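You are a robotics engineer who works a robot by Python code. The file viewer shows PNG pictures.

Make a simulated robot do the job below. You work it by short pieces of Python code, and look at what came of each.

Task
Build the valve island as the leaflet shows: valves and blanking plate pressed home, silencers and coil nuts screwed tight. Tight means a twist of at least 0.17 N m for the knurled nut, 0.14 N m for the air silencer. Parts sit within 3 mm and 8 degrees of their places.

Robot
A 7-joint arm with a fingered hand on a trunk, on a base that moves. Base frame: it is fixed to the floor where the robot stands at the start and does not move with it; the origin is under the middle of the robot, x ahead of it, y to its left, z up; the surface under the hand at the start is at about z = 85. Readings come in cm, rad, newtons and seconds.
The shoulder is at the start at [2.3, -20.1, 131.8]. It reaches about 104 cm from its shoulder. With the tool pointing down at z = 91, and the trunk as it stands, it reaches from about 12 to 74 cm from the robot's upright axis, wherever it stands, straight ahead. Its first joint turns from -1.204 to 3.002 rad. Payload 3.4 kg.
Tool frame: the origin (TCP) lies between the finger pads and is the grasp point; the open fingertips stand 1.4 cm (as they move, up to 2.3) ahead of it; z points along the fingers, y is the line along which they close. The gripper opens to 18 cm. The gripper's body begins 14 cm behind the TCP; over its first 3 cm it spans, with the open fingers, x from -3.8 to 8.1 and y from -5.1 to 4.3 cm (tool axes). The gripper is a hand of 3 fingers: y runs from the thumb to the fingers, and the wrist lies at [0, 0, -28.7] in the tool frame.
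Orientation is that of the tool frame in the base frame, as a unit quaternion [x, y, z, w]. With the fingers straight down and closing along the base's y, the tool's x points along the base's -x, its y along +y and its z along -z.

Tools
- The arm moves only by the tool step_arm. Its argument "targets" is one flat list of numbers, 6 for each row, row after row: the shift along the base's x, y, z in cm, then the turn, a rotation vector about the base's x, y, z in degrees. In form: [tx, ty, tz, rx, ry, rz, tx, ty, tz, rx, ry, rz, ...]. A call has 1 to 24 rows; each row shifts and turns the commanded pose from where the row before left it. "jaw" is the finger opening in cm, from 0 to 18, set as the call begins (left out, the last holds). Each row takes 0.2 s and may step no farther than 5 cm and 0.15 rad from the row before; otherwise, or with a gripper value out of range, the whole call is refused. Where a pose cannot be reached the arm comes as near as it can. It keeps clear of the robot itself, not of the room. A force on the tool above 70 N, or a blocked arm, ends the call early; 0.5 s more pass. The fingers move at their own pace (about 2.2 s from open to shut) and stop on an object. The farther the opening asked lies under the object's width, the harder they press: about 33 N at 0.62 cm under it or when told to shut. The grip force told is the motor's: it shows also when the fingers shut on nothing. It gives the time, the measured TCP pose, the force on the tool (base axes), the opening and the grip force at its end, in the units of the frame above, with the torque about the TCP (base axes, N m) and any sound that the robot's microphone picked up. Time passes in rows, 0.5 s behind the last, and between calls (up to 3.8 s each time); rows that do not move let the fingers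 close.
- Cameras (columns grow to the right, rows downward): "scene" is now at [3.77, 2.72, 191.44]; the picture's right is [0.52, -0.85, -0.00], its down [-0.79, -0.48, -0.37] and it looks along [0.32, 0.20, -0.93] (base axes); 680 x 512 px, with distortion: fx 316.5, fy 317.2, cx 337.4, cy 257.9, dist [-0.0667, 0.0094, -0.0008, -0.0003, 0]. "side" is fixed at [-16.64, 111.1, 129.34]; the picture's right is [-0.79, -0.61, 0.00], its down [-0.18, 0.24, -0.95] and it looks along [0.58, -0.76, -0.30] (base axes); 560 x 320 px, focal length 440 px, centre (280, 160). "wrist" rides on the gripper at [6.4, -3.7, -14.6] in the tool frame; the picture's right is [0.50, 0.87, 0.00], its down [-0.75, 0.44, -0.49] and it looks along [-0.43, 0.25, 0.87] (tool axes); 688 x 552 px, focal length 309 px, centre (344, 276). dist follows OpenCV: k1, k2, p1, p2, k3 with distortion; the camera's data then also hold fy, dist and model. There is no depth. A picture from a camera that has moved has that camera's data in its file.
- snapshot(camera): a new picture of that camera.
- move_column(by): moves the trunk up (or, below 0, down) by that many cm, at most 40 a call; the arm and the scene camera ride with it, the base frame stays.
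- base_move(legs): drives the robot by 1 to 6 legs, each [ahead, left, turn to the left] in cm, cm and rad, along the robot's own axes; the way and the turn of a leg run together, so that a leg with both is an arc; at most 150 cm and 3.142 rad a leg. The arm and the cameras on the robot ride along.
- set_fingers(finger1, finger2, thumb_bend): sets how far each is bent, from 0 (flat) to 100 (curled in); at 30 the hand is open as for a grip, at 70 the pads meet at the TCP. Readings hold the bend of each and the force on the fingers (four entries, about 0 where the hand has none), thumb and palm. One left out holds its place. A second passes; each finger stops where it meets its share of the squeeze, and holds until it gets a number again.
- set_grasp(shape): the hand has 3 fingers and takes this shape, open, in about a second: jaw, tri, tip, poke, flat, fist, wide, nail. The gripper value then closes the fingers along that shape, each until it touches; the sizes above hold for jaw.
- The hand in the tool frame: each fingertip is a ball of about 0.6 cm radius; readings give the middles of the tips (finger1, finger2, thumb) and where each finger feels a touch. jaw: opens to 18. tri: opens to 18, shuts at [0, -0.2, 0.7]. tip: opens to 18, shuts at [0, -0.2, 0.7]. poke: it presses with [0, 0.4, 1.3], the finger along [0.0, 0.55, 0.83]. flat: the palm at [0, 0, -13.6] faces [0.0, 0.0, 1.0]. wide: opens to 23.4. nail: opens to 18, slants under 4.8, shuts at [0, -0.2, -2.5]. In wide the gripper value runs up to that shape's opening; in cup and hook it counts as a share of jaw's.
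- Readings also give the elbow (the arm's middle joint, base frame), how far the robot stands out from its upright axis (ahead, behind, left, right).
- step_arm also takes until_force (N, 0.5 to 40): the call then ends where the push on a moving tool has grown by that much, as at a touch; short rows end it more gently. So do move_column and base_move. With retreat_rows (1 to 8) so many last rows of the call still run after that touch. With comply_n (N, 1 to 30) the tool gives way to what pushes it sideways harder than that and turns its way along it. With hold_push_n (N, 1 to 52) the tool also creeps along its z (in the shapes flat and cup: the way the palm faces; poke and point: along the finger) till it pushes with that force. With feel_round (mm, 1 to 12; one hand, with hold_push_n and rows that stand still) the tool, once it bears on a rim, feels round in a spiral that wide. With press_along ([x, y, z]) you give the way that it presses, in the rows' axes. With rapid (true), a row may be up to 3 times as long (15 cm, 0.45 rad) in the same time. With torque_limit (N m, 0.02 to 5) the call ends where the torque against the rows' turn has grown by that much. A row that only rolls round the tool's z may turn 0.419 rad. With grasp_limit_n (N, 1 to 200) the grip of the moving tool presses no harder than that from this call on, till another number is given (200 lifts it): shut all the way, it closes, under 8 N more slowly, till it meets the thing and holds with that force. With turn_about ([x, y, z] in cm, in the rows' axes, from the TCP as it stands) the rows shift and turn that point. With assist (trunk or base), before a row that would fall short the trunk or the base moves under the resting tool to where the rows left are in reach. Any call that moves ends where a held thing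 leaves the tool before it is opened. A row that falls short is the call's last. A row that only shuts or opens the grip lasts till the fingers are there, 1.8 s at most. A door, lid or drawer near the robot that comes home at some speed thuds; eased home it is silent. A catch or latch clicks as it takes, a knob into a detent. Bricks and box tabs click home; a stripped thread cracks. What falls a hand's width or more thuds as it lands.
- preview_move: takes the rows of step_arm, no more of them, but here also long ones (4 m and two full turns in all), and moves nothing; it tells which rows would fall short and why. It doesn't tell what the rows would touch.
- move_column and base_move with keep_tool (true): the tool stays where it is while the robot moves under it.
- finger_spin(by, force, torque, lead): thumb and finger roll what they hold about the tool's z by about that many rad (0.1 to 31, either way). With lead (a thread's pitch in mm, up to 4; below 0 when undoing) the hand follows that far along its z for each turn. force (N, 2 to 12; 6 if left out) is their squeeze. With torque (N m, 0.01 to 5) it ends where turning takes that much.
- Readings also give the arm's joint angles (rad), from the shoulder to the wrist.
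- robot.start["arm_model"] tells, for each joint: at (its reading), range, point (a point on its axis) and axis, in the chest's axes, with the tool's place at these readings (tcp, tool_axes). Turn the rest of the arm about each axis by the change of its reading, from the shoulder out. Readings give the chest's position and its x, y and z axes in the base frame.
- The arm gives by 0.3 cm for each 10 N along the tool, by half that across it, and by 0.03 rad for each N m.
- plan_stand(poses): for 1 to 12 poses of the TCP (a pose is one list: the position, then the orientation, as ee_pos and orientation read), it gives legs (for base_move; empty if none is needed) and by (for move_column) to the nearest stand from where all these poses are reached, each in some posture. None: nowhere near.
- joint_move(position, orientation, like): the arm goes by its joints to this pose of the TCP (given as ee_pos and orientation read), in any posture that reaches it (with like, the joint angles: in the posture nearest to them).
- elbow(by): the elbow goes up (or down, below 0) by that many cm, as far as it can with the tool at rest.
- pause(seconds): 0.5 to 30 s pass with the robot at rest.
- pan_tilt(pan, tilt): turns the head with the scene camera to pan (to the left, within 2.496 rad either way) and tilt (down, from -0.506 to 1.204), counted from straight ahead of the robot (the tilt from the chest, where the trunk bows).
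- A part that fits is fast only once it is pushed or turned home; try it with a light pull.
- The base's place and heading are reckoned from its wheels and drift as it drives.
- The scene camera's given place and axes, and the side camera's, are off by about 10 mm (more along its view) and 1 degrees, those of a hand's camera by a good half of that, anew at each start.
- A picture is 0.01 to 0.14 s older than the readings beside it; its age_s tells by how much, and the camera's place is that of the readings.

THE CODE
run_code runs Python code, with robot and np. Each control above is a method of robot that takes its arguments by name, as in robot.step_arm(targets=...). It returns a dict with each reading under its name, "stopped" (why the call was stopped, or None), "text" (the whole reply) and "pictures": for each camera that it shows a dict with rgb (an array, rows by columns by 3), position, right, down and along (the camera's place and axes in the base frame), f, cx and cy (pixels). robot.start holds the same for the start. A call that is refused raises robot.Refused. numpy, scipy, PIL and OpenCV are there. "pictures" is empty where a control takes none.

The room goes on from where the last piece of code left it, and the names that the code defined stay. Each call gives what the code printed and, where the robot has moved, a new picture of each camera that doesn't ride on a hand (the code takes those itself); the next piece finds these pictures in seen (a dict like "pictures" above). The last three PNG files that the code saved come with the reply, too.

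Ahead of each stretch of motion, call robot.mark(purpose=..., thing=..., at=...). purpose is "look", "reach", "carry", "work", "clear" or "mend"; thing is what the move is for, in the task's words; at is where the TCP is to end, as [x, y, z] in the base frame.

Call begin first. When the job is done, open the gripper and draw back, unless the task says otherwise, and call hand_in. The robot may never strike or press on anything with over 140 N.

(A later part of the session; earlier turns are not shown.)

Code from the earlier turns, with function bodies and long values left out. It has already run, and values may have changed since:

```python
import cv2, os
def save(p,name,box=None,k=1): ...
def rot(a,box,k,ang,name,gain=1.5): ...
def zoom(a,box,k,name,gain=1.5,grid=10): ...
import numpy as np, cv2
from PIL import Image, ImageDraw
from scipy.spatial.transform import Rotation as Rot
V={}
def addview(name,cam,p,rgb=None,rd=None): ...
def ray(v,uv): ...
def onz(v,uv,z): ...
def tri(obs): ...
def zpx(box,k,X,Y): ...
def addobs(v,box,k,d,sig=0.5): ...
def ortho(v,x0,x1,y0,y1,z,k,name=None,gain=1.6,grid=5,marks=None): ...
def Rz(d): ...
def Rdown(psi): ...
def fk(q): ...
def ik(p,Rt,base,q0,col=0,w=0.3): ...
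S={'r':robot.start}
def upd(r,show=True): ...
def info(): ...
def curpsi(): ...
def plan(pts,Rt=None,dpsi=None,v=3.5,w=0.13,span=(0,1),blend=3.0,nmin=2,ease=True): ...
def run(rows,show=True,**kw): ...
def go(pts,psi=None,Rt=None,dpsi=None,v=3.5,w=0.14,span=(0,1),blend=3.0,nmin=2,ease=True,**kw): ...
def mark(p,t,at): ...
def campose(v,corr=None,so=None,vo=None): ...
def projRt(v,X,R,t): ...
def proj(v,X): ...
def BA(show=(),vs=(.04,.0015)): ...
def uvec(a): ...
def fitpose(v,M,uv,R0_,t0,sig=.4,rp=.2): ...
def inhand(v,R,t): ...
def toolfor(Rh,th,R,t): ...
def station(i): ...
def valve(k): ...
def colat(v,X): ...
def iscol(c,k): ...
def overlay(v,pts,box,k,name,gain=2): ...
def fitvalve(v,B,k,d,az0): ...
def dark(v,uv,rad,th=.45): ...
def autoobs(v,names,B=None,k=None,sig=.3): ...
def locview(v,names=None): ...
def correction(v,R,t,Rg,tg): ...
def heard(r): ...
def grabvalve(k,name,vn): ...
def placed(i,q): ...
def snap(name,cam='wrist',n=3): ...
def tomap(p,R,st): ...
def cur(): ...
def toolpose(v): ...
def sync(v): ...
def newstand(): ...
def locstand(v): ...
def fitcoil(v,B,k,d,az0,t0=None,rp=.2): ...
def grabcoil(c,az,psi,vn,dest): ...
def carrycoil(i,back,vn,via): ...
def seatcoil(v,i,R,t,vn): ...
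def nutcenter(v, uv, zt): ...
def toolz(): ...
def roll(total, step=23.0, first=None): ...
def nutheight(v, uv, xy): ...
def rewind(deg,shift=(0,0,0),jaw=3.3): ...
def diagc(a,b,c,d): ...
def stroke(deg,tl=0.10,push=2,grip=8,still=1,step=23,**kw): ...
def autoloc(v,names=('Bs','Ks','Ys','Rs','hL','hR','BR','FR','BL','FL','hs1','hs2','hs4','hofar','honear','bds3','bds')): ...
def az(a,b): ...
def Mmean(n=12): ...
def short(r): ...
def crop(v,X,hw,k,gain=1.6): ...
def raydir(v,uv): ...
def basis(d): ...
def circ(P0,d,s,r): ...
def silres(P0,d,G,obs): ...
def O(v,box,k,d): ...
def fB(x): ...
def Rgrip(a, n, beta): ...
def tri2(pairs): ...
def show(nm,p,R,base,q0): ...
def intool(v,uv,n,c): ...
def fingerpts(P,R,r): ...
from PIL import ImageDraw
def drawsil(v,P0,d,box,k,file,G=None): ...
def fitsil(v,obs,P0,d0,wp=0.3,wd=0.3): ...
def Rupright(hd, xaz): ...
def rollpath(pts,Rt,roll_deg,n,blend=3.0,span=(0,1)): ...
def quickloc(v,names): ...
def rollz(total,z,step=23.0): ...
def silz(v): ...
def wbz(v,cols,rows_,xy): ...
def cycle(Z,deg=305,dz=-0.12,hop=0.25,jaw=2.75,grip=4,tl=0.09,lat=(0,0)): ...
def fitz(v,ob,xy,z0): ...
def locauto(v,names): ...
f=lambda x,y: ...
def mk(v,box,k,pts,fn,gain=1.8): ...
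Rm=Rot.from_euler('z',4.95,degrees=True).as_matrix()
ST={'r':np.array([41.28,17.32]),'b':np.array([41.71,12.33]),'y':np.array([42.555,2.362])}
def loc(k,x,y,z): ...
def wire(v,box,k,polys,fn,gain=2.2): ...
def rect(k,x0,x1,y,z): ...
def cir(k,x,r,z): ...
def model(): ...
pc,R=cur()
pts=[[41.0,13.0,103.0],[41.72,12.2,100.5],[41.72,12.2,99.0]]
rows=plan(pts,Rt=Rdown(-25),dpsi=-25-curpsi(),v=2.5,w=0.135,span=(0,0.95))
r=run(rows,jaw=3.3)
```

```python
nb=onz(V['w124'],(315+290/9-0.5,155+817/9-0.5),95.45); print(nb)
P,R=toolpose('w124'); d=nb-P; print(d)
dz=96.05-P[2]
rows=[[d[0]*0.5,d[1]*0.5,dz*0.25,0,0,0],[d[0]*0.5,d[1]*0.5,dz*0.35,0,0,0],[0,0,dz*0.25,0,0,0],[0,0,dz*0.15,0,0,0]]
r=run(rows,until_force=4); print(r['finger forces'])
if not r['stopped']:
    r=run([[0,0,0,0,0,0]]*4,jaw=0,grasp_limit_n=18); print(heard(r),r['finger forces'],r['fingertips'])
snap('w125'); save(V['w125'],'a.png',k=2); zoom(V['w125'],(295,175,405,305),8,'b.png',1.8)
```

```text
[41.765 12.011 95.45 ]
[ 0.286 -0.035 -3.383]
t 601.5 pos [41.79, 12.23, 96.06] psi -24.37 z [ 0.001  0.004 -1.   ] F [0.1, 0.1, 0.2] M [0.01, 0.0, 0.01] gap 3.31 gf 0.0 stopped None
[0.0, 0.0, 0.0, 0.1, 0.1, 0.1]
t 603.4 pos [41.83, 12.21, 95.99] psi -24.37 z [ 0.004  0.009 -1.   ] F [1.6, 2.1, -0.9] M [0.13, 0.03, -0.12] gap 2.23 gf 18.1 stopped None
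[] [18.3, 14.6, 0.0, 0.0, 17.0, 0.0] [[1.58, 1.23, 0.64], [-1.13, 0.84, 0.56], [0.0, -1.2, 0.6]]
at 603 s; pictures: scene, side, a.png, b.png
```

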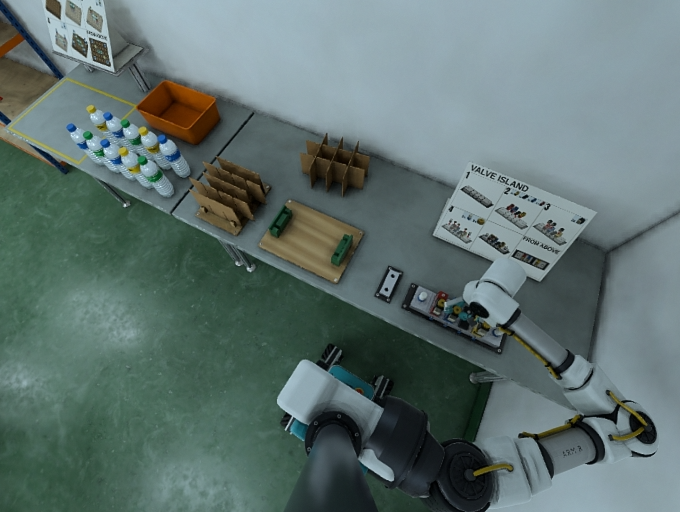

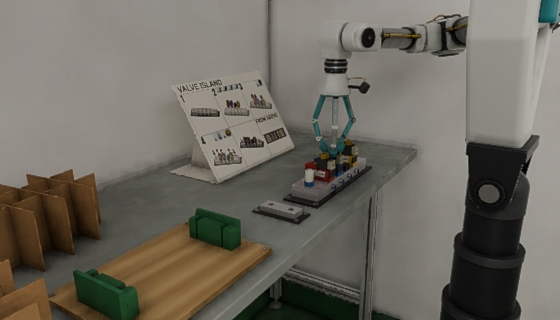

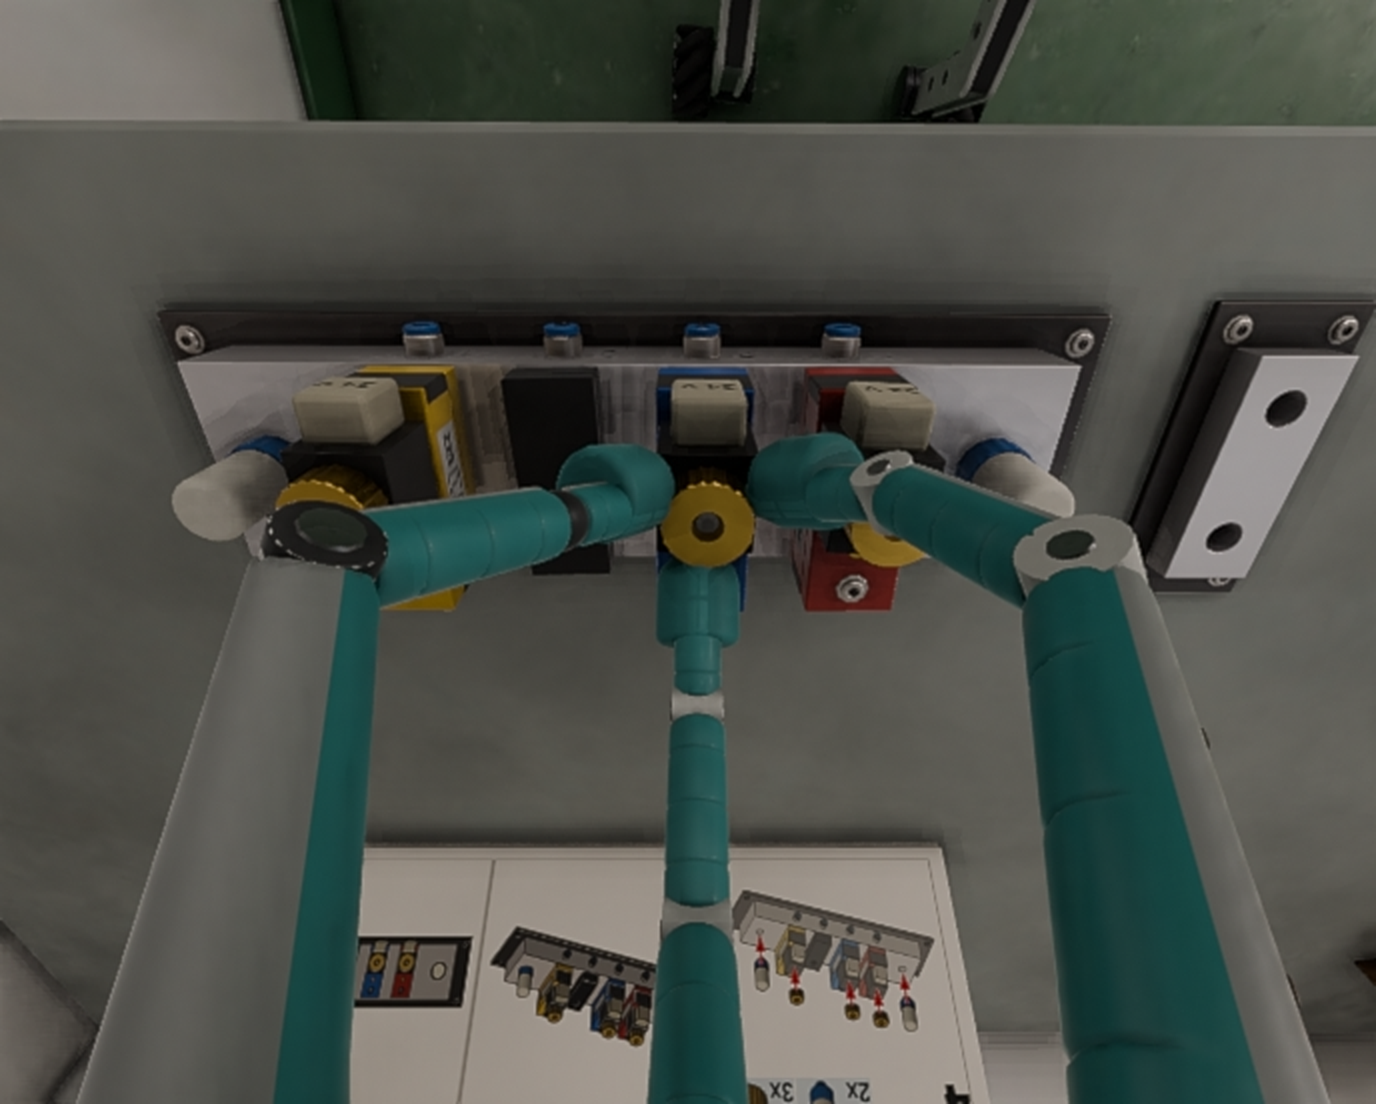

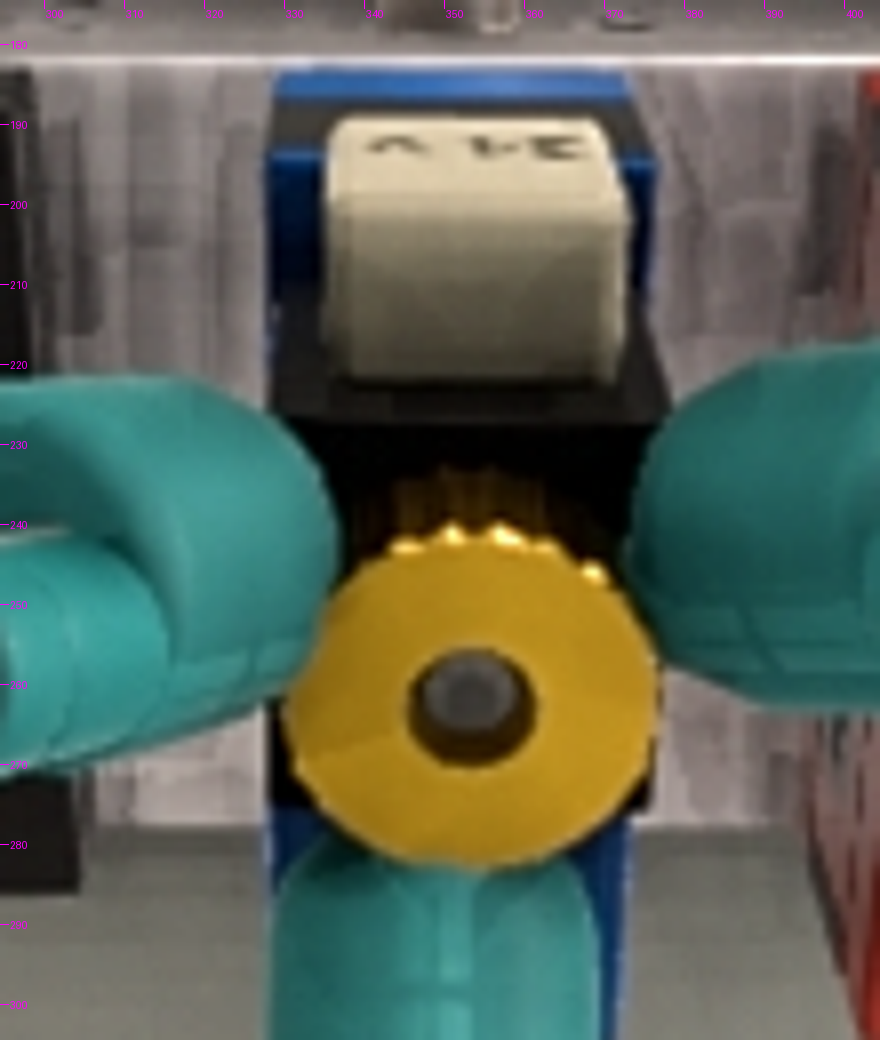

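```python
autoobs('w125',{'FR':(188,339),'FL':(1080,342),'hs3':(1238,329),'hs4':(1345,329),'Rs':(852,587)})
locview('w125'); sync('w125'); print(toolpose('w125'))
print(onz(V['w125'],(295+471/8-0.5,175+707/8-0.5),95.43))
wire('w125',(305,150,460,315),6,model(),'a.png',gain=2.0)
print(S['r']['text'])
```

```text
[('FR', [-0.9, 1.0]), ('FL', [1.5, 1.3]), ('hs3', [2.1, 0.9]), ('hs4', [1.3, 1.0]), ('Rs', [1.0, 2.6])]
view off [0.022 0.002 0.075 0.001 0.001 0.   ] [('FR', 0.0), ('FL', 0.1), ('hs3', 1.7), ('hs4', 0.6), ('Rs', 0.2)]
(array([41.768, 12.06 , 95.904]), array([[-0.906,  0.423,  0.001],
       [ 0.423,  0.906,  0.013],
       [ 0.004,  0.012, -1.   ]]))
[41.76  12.333 95.43 ]
time: 603.4
ee_pos: [41.83, 12.21, 95.99]
orientation: [0.211, 0.977, 0.005, 0.001]
wrist_force: [1.6, 2.1, -0.9]
mean force: [0.71, 1.16, 0.02]
moment: [0.13, 0.03, -0.12]
finger_gap: 2.23
grasp_force: 18.1
shape: tip
bend: [64.0, 67.0, 66.0]
finger forces: [18.3, 14.6, 0.0, 0.0, 17.0, 0.0]
fingertips: [[1.58, 1.23, 0.64], [-1.13, 0.84, 0.56], [0.0, -1.2, 0.6]]
touch: [[1.71, 0.97, 1.43], [-0.82, 0.73, 0.61], [0.12, -1.18, 0.58]]
joint angles: [1.29, 0.939, -1.433, 2.311, 1.374, -1.607, 0.227]
elbow: [24.98, -20.19, 124.05]
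joints allow a turn about the tool's z of: [2.793, -3.142]
trunk travel left (down, up): [-41.6, 12.6]
robot x, y, heading: [-2.69, 28.56, 0.014]
stands out: [51.0, 28.1, 26.4, 57.0]
chest position: [-1.87, 28.1, 130.78]
chest axes: [[0.9998, 0.0139, -0.0136], [-0.0138, 0.9999, 0.004], [0.0137, -0.0038, 0.9999]]
head pan, tilt: [0.548, 1.187]
at 603 s; pictures: a.png
```

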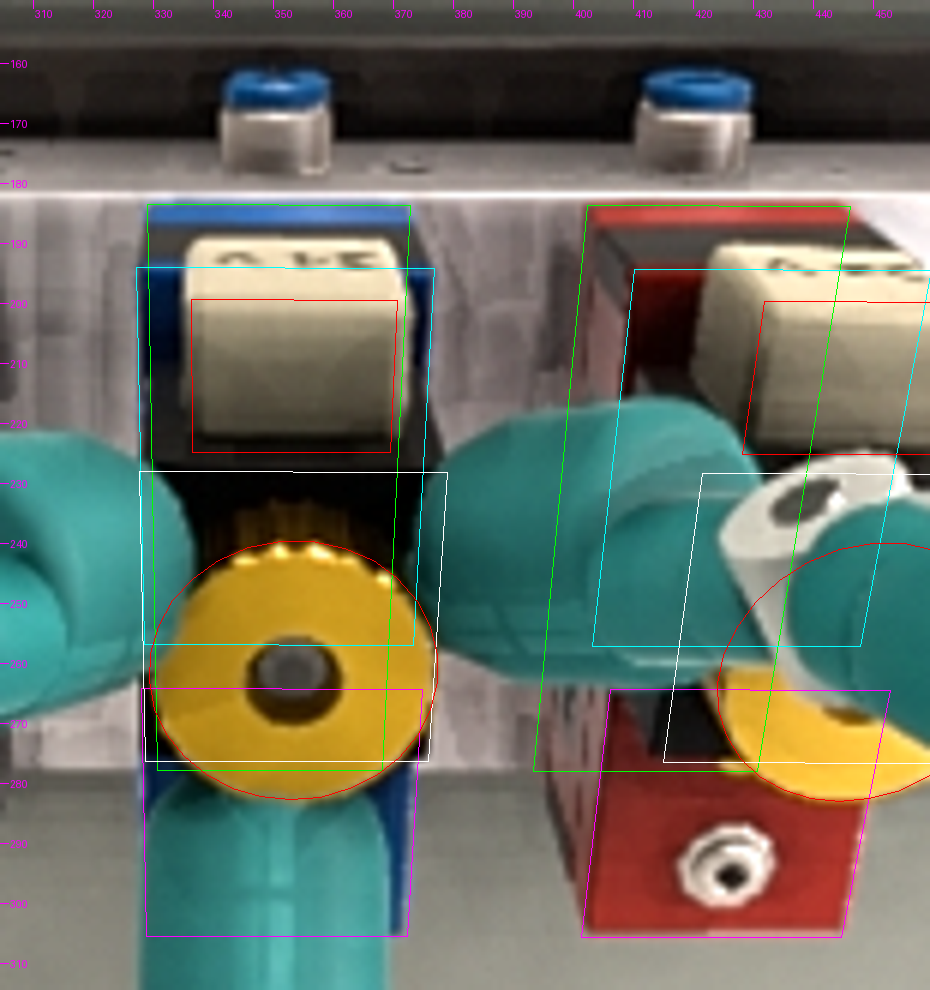

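```python
rows=[[0,0.07,-0.08,0,0,-0.7]]*3+[[0,0,-0.12,0,0,0]]*9
r=run(rows,until_force=30); print(heard(r),r['finger forces'],r['fingertips'],r['touch'])
snap('w126'); zoom(V['w126'],(295,175,405,305),8,'b.png',1.8)
```

```text
t 606.1 pos [41.95, 12.37, 95.82] psi -26.49 z [ 0.003  0.003 -1.   ] F [-1.1, -3.5, 22.3] M [0.03, 0.28, -0.03] gap 2.48 gf 17.9 stopped None
[] [22.1, 15.8, 0.0, 0.0, 32.7, 0.0] [[1.58, 1.23, 0.64], [-1.07, 0.7, 0.57], [0.07, -1.46, 0.4]] [[1.62, 0.89, 1.31], [-0.71, 0.66, 0.65], [0.21, -1.16, 0.84]]
at 606 s; pictures: scene, side, b.png
```

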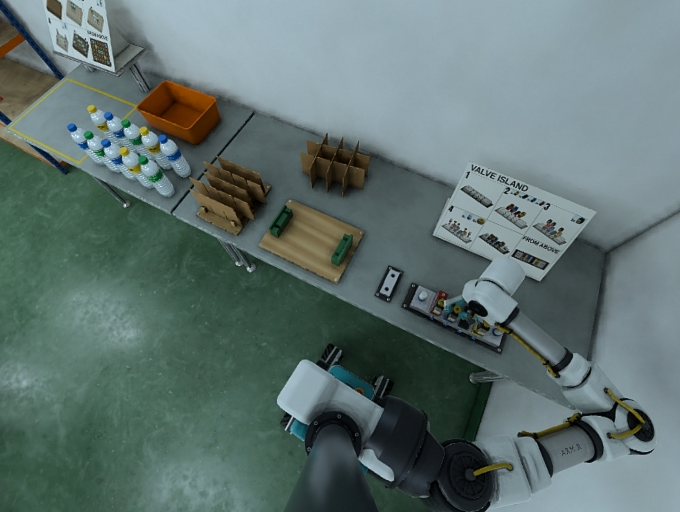

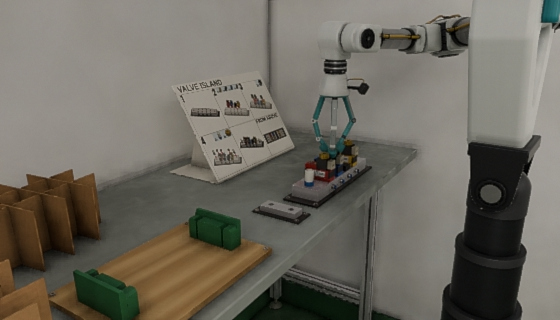

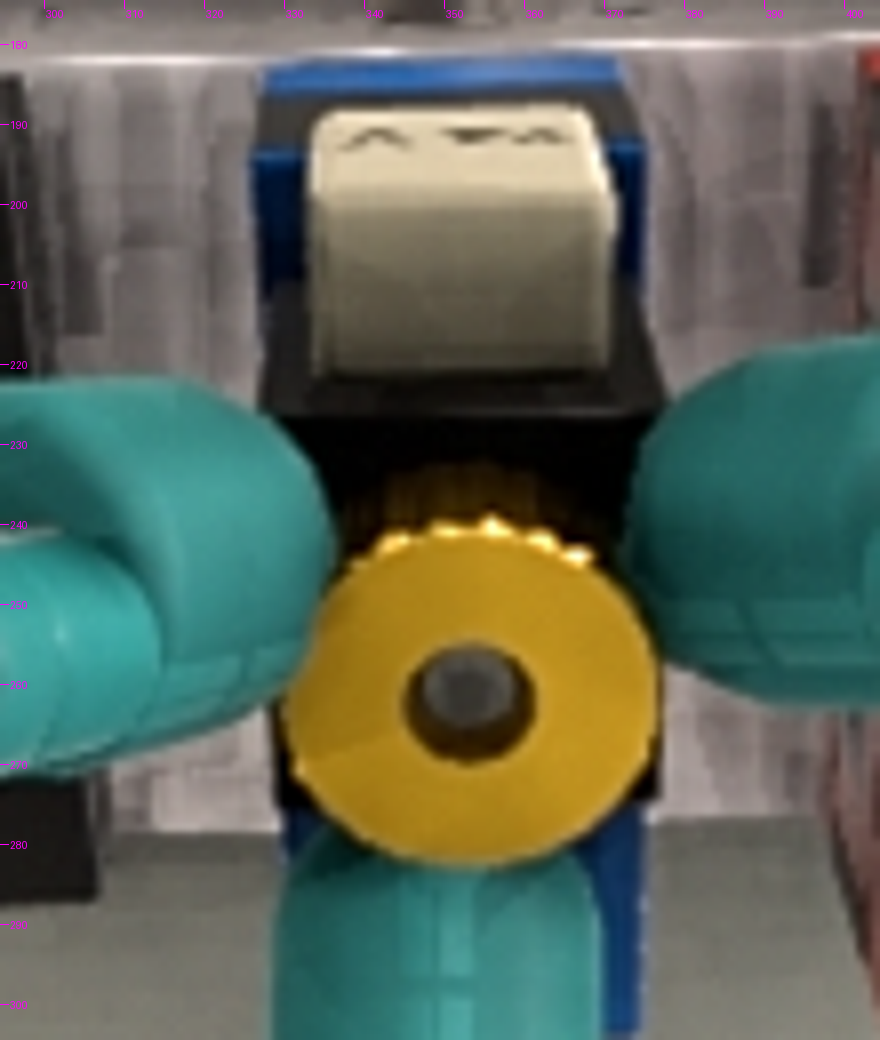

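```python
r=run([[0,-0.02,-0.12,0,0,0]]*2+[[0,0,-0.12,0,0,0]]*6,until_force=16); print(heard(r),r['finger forces'],r['fingertips'],r['touch'])
print(r['text'][-400:])
snap('w127'); zoom(V['w127'],(295,175,405,305),8,'b.png',1.8)
print(locauto('w127',['FR','FL','hs4','Rs']))
wire('w127',(305,150,460,315),6,model(),'a.png',gain=2.0)
```

```text
t 608.3 pos [42.06, 12.33, 95.78] psi -26.35 z [ 0.001  0.004 -1.   ] F [-2.8, 0.2, 4.2] M [0.09, 0.11, -0.04] gap 2.62 gf 17.9 stopped stopped in row 8: the force on the tool changed by as much as was asked; the commanded pose now lies on the row's line, as far along as the tool got
[] [19.1, 14.1, 0.1, 0.0, 22.7, 0.1] [[1.58, 1.23, 0.64], [-1.07, 0.7, 0.57], [0.07, -1.46, 0.4]] [[1.61, 0.96, 1.22], [-0.78, 0.51, 0.74], [0.19, -1.21, 0.65]]
5, 12.7]
robot x, y, heading: [-2.7, 28.57, 0.014]
stands out: [51.1, 28.1, 26.4, 56.7]
chest position: [-2.13, 28.21, 130.85]
chest axes: [[0.9998, 0.0139, -0.0121], [-0.0138, 0.9999, 0.0041], [0.0122, -0.0039, 0.9999]]
head pan, tilt: [0.548, 1.187]
stopped in row 8: the force on the tool changed by as much as was asked; the commanded pose now lies on the row's line, as far along as the tool got
hs4 not found
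[('FR', [1.5, 3.4]), ('FL', [-2.4, 3.5]), ('Rs', [-1.3, 2.5])]
view off [-0.213  0.013  0.091  0.     0.002 -0.   ] [('FR', 0.0), ('FL', 0.1), ('Rs', 0.1)]
(array([41.947, 12.085, 95.711]), array([[-0.892,  0.453, -0.002],
       [ 0.453,  0.892,  0.008],
       [ 0.005,  0.006, -1.   ]]))
at 608 s; pictures: scene, side, b.png, a.png
```

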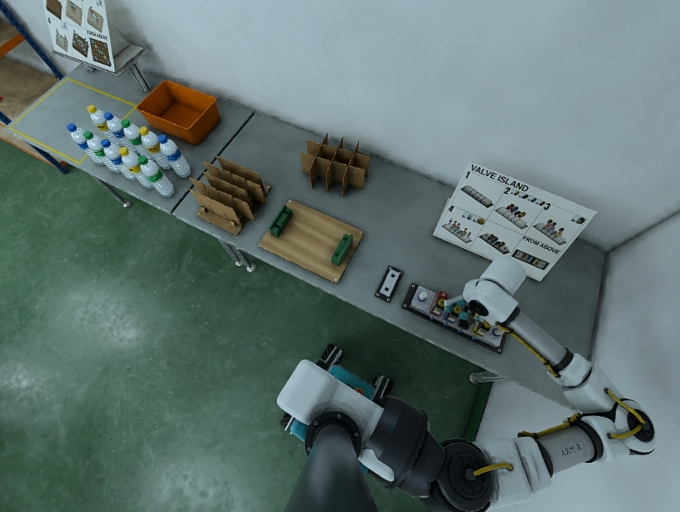

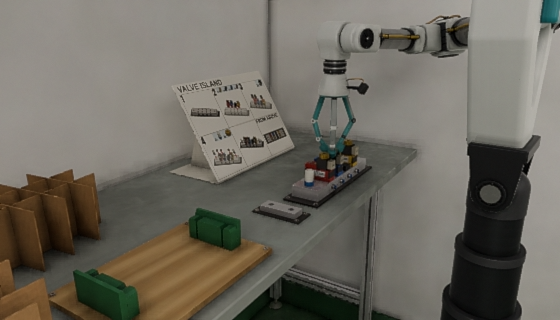

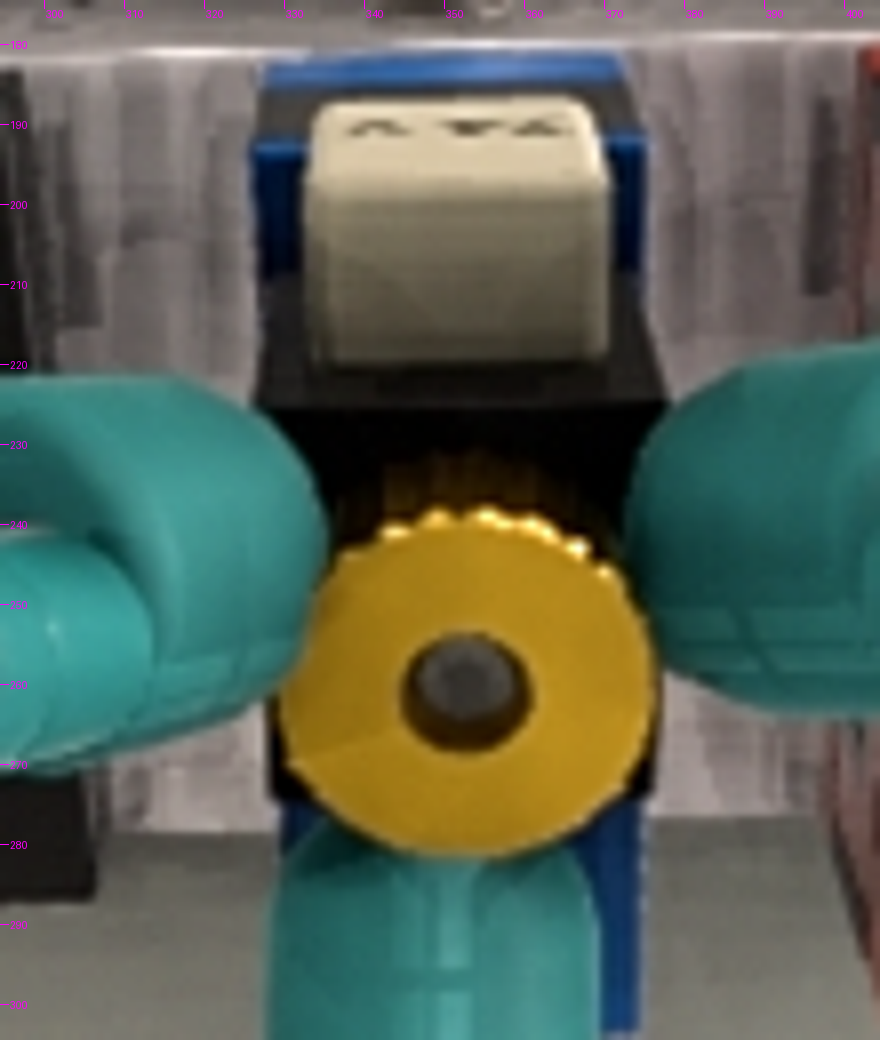

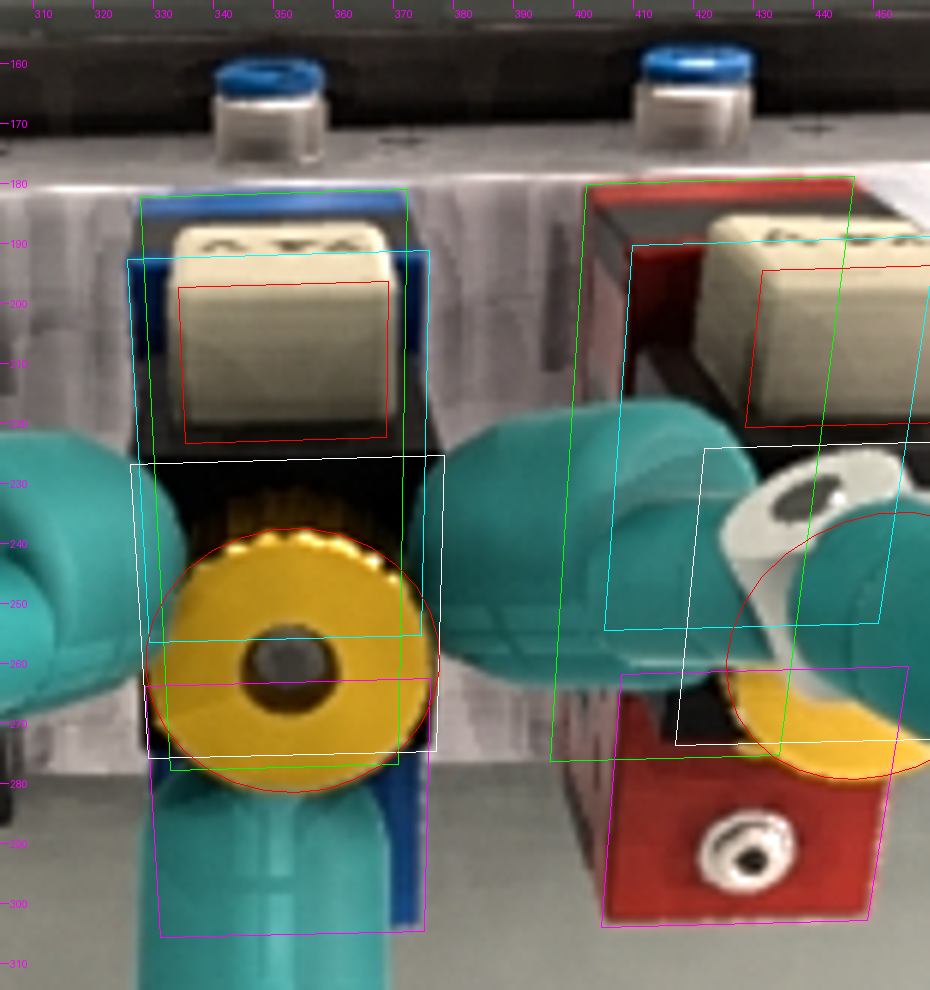

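```python
r=run([[-0.04,0,0.15,0,0,0]]*3+[[0,0,0,0,0,0]]*3); print(heard(r),r.get('mean force'),r['finger forces'],r['touch'])
snap('w128')
print(locauto('w128',['FR','FL','Rs']))
wire('w128',(305,150,460,315),6,model(),'a.png',gain=2.0)
```

```text
t 610.3 pos [42.13, 12.33, 95.9] psi -26.49 z [ 0.003  0.003 -1.   ] F [1.7, 1.4, -3.0] M [0.11, -0.04, 0.0] gap 2.44 gf 17.8 stopped None
[] [0.29, 1.32, -0.09] [16.8, 13.2, 0.1, 0.1, 16.4, 0.0] [[1.59, 1.0, 1.32], [-0.65, 0.55, 0.58], [0.13, -0.98, 0.56]]
[('FR', [0.6, 3.5]), ('FL', [-0.8, 3.7]), ('Rs', [-0.1, 3.5])]
view off [-0.195 -0.036 -0.04   0.001  0.002  0.   ] [('FR', 0.0), ('FL', 0.1), ('Rs', 0.1)]
(array([41.945, 12.016, 95.8  ]), array([[-0.891,  0.454,  0.002],
       [ 0.454,  0.891,  0.008],
       [ 0.002,  0.008, -1.   ]]))
at 610 s; pictures: scene, side, a.png
```

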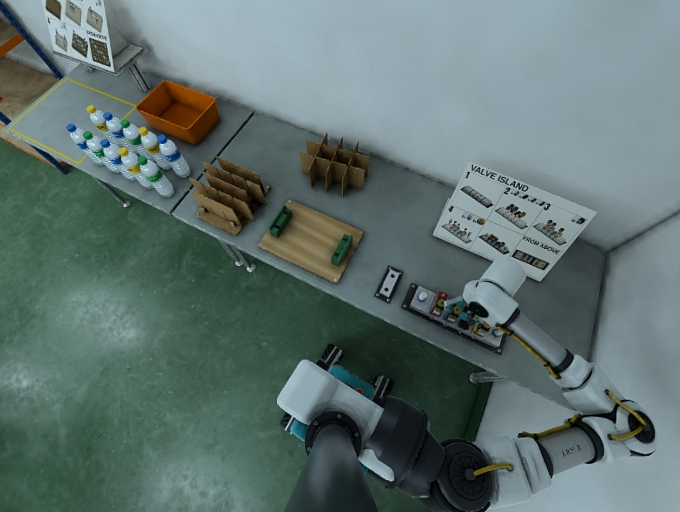

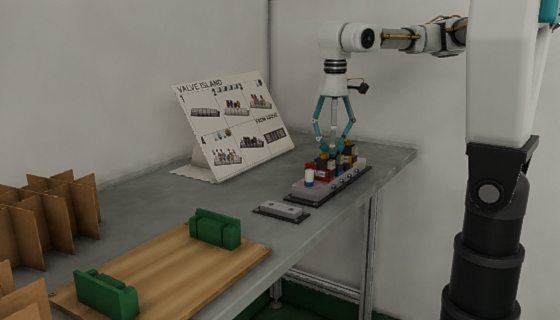

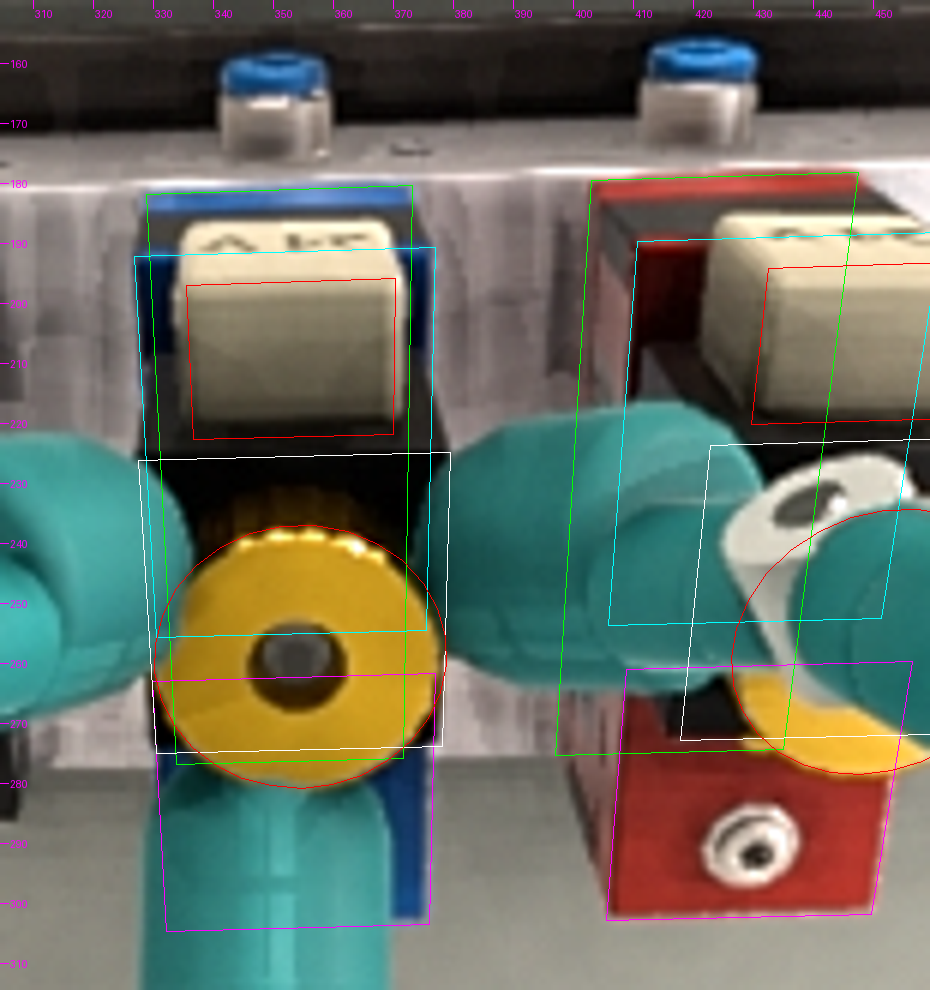

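```python
r=run([[-0.02,0,0.1,0,0,0]]*2+[[0,0,0,0,0,0]]*5); print(heard(r),r.get('mean force'),r['finger forces'],r['touch'])
snap('w129')
print(locauto('w129',['FR','FL','Rs']))
wire('w129',(305,150,460,315),6,model(),'a.png',gain=2.0)
```

```text
t 611.7 pos [42.01, 12.35, 96.1] psi -26.49 z [ 0.005  0.003 -1.   ] F [2.7, 1.0, -5.7] M [0.06, -0.04, -0.03] gap 2.33 gf 17.5 stopped None
[] [2.74, 0.69, -6.52] [16.6, 12.7, 0.0, 0.0, 16.3, 0.0] [[1.56, 0.95, 1.34], [-0.7, 0.56, 0.56], [0.14, -0.99, 0.49]]
[('FR', [-1.9, 3.1]), ('FL', [-3.5, 3.1]), ('Rs', [-3.2, 2.8])]
view off [-0.191  0.154 -0.02   0.001  0.002 -0.   ] [('FR', 0.1), ('FL', 0.0), ('Rs', 0.1)]
(array([41.95 , 12.027, 95.914]), array([[-0.891,  0.454,  0.004],
       [ 0.454,  0.891,  0.007],
       [-0.001,  0.008, -1.   ]]))
at 612 s; pictures: scene, side, a.png
```

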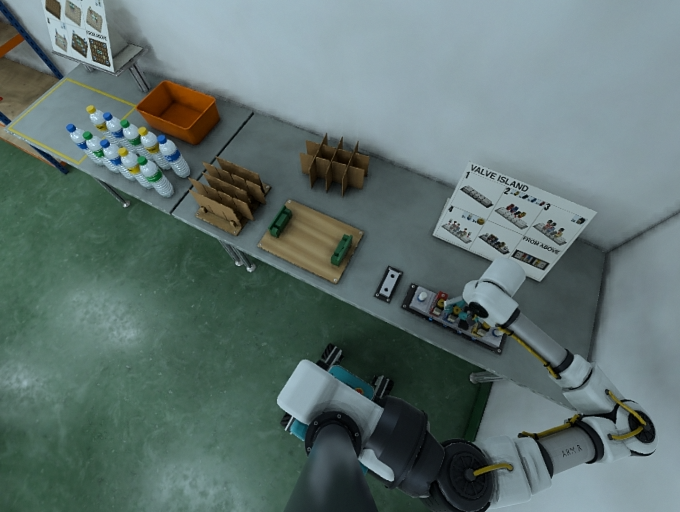

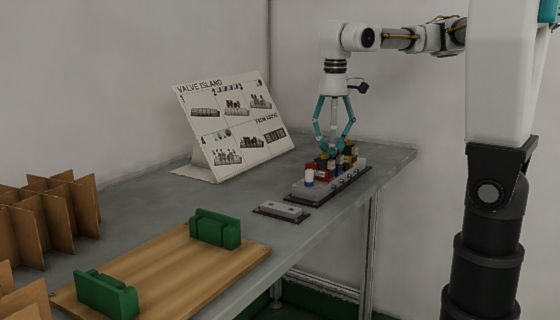

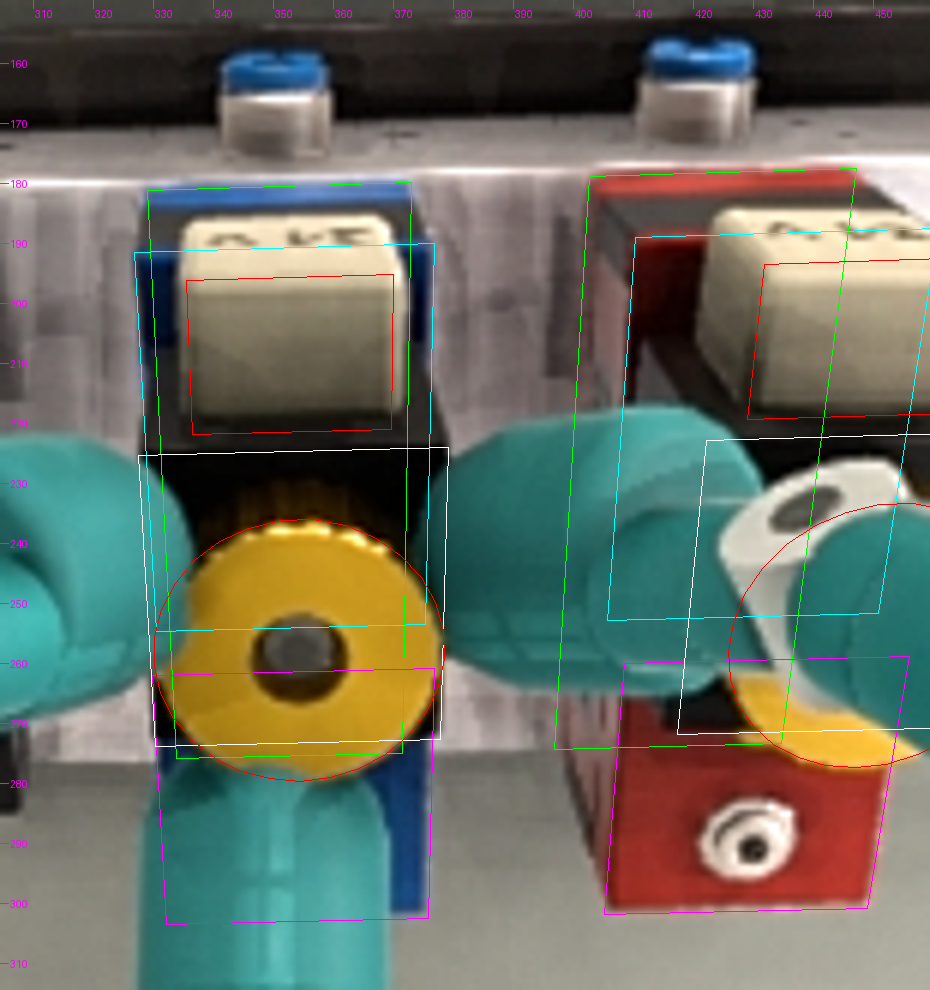

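```python
r=run([[0,0,-0.2,0,0,0],[0,0,0,0,0,0],[-0.1,0.12,0,0,0,0],[-0.07,0.12,0,0,0,0]],jaw=3.15); print(heard(r),r['finger forces'],r['fingertips'])
snap('w130')
print(locauto('w130',['FR','FL','Rs']))
wire('w130',(305,150,460,315),6,model(),'a.png',gain=2.0)
```

```text
t 613.8 pos [41.87, 12.55, 96.04] psi -26.49 z [ 0.009  0.002 -1.   ] F [1.4, -0.8, 1.3] M [-0.04, 0.03, 0.01] gap 3.05 gf 0.1 stopped None
[] [0.1, 1.1, 0.1, 0.0, 0.4, 0.1] [[1.81, 1.43, 0.64], [-1.41, 0.81, 0.57], [0.01, -1.84, 0.58]]
[('FR', [0.5, 2.7]), ('FL', [-0.3, 1.6]), ('Rs', [0.4, 1.8])]
view off [-0.107 -0.04  -0.022  0.001  0.002 -0.002] [('FR', 0.1), ('FL', 0.0), ('Rs', 0.1)]
(array([41.712, 12.266, 96.041]), array([[-0.891,  0.453,  0.005],
       [ 0.453,  0.891,  0.007],
       [-0.002,  0.008, -1.   ]]))
at 614 s; pictures: scene, side, a.png
```

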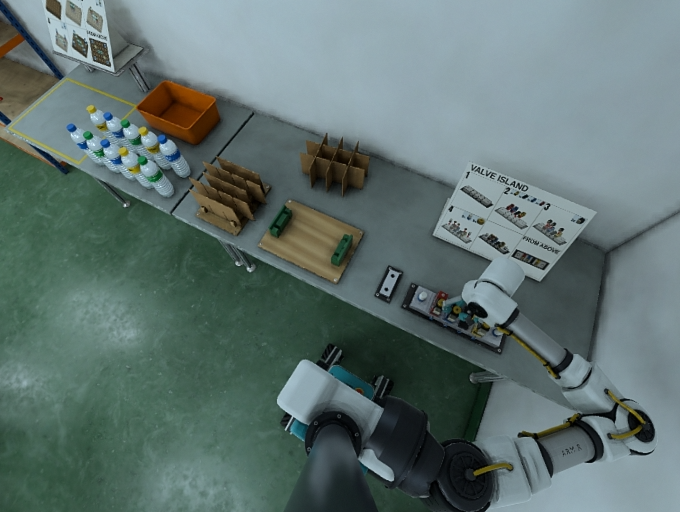

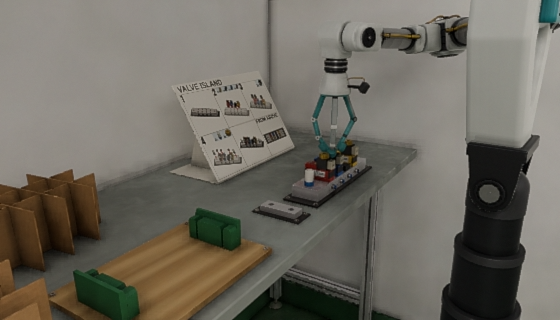

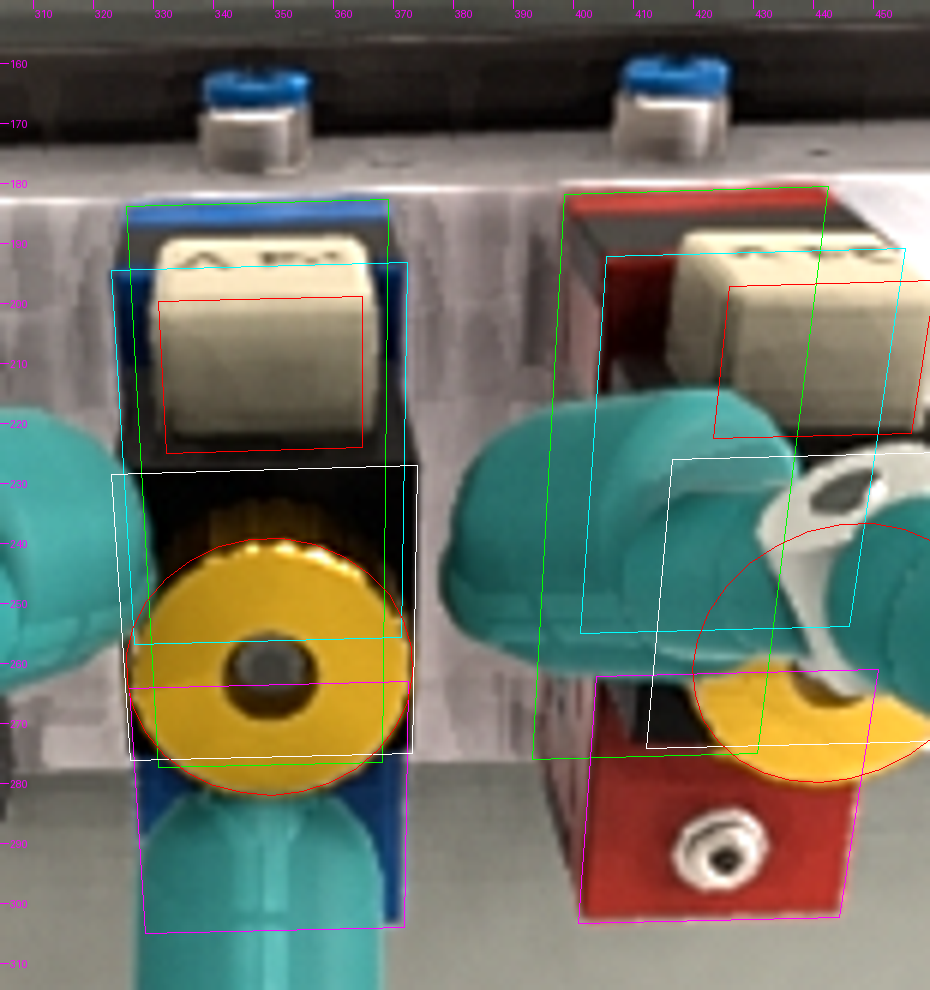

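```python
mark('mend','knurled nut',[41.71,12.33,96.05])
r=run([[0,0.03,0.04,0,0,0]]+[[0,0,0,0,0,0]]*3,jaw=0,grasp_limit_n=18); print(heard(r),r['finger forces'],r['fingertips'],r['touch'])
snap('w131')
print(locauto('w131',['FR','FL','Rs']))
wire('w131',(305,150,460,315),6,model(),'a.png',gain=2.0)
```

```text
t 615.0 pos [41.76, 12.55, 96.09] psi -26.35 z [ 0.01   0.006 -1.   ] F [-1.9, 1.2, 0.0] M [0.02, 0.03, -0.03] gap 2.51 gf 16.2 stopped None
[] [13.3, 13.7, 0.0, 0.0, 13.7, 0.0] [[1.17, 0.81, 0.55], [-1.3, 0.94, 0.6], [0.07, -1.68, 0.6]] [[1.03, 0.62, 0.61], [-1.03, 0.61, 0.61], [-0.14, -1.41, 0.57]]
[('FR', [-0.2, 1.8]), ('FL', [-2.1, 2.0]), ('Rs', [-1.2, 1.4])]
view off [-0.117  0.021  0.043  0.002  0.001  0.   ] [('FR', 0.0), ('FL', 0.1), ('Rs', 0.1)]
(array([41.661, 12.378, 95.935]), array([[-0.891,  0.453,  0.005],
       [ 0.453,  0.891,  0.007],
       [-0.002,  0.008, -1.   ]]))
at 615 s; pictures: scene, side, a.png
```

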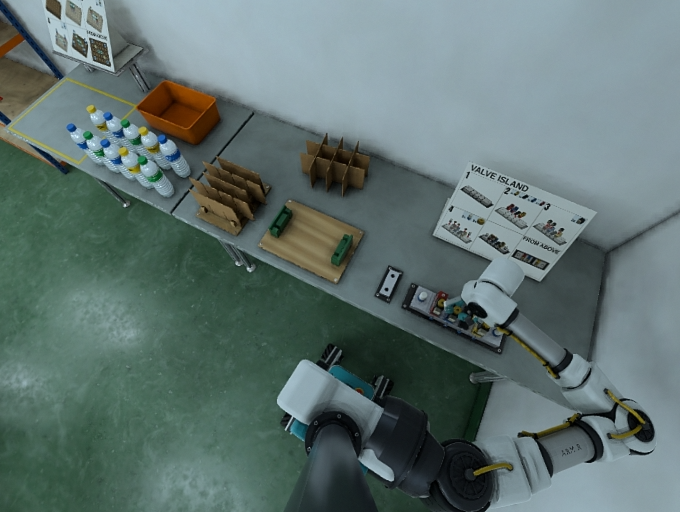

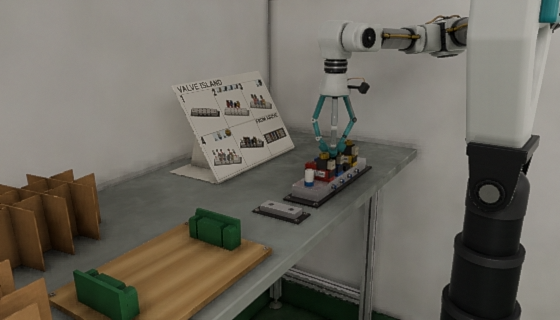

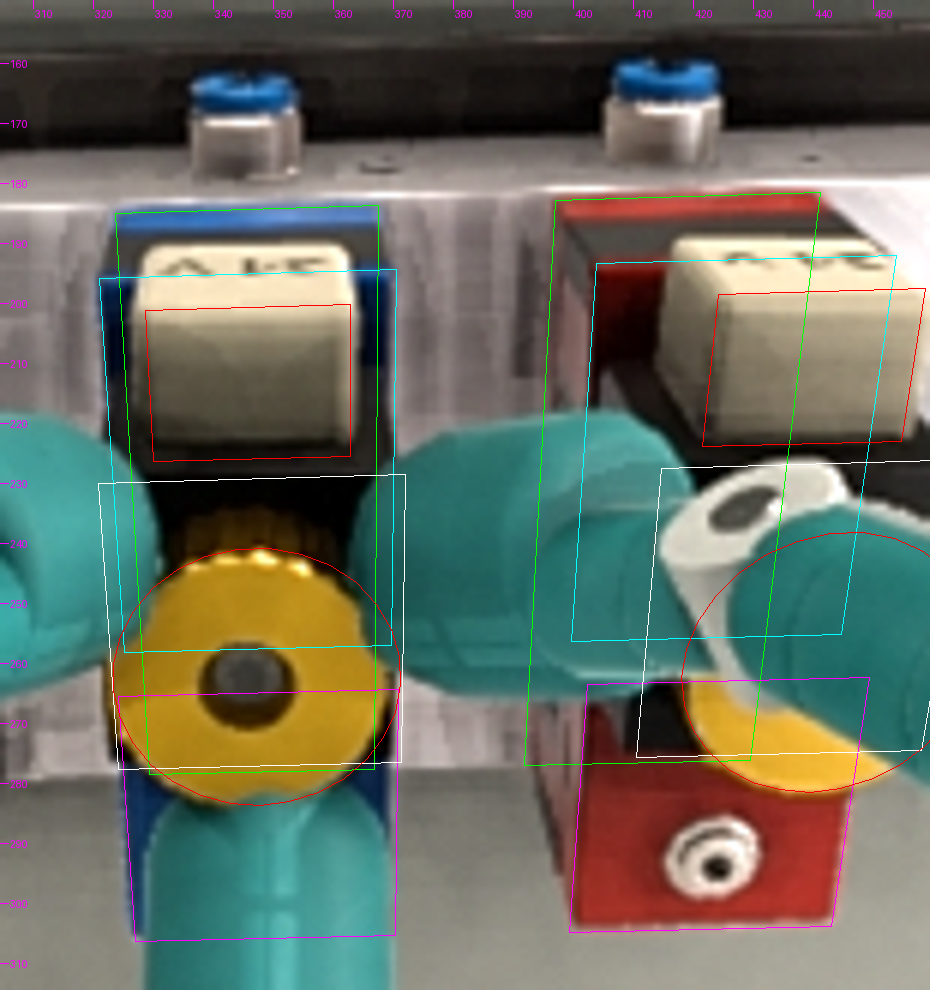

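```python
r=run([[0,0.02,0,0,0,-2.5]]*2+[[0,0,0,0,0,-2.5]]*8,torque_limit=0.2); print(heard(r),r['finger forces'],r['touch'])
snap('w132'); save(V['w132'],'b.png',k=2)
print(locauto('w132',['FR','FL','Rs']))
wire('w132',(305,150,460,315),6,model(),'a.png',gain=2.0)
```

```text
t 618.1 pos [41.83, 12.7, 96.0] psi -47.29 z [ 0.003  0.001 -1.   ] F [0.5, 0.5, 0.4] M [0.0, 0.0, 0.21] gap 2.5 gf 18.1 stopped stopped in row 10: the torque grew by the amount asked; the commanded pose is now the measured one
[] [16.8, 16.7, 0.0, 0.0, 16.9, 0.0] [[0.98, 0.61, 0.63], [-0.9, 0.59, 0.58], [0.01, -1.36, 0.51]]
FR not found
[('FL', [-1.5, 2.5]), ('Rs', [2.5, 0.8])]
view off [-0.192 -0.201  0.191  0.007  0.002 -0.006] [('FL', 0.4), ('Rs', 0.4)]
(array([41.671, 12.21 , 96.112]), array([[-0.669,  0.743,  0.002],
       [ 0.743,  0.669,  0.011],
       [ 0.007,  0.009, -1.   ]]))
at 618 s; pictures: scene, side, b.png, a.png
```

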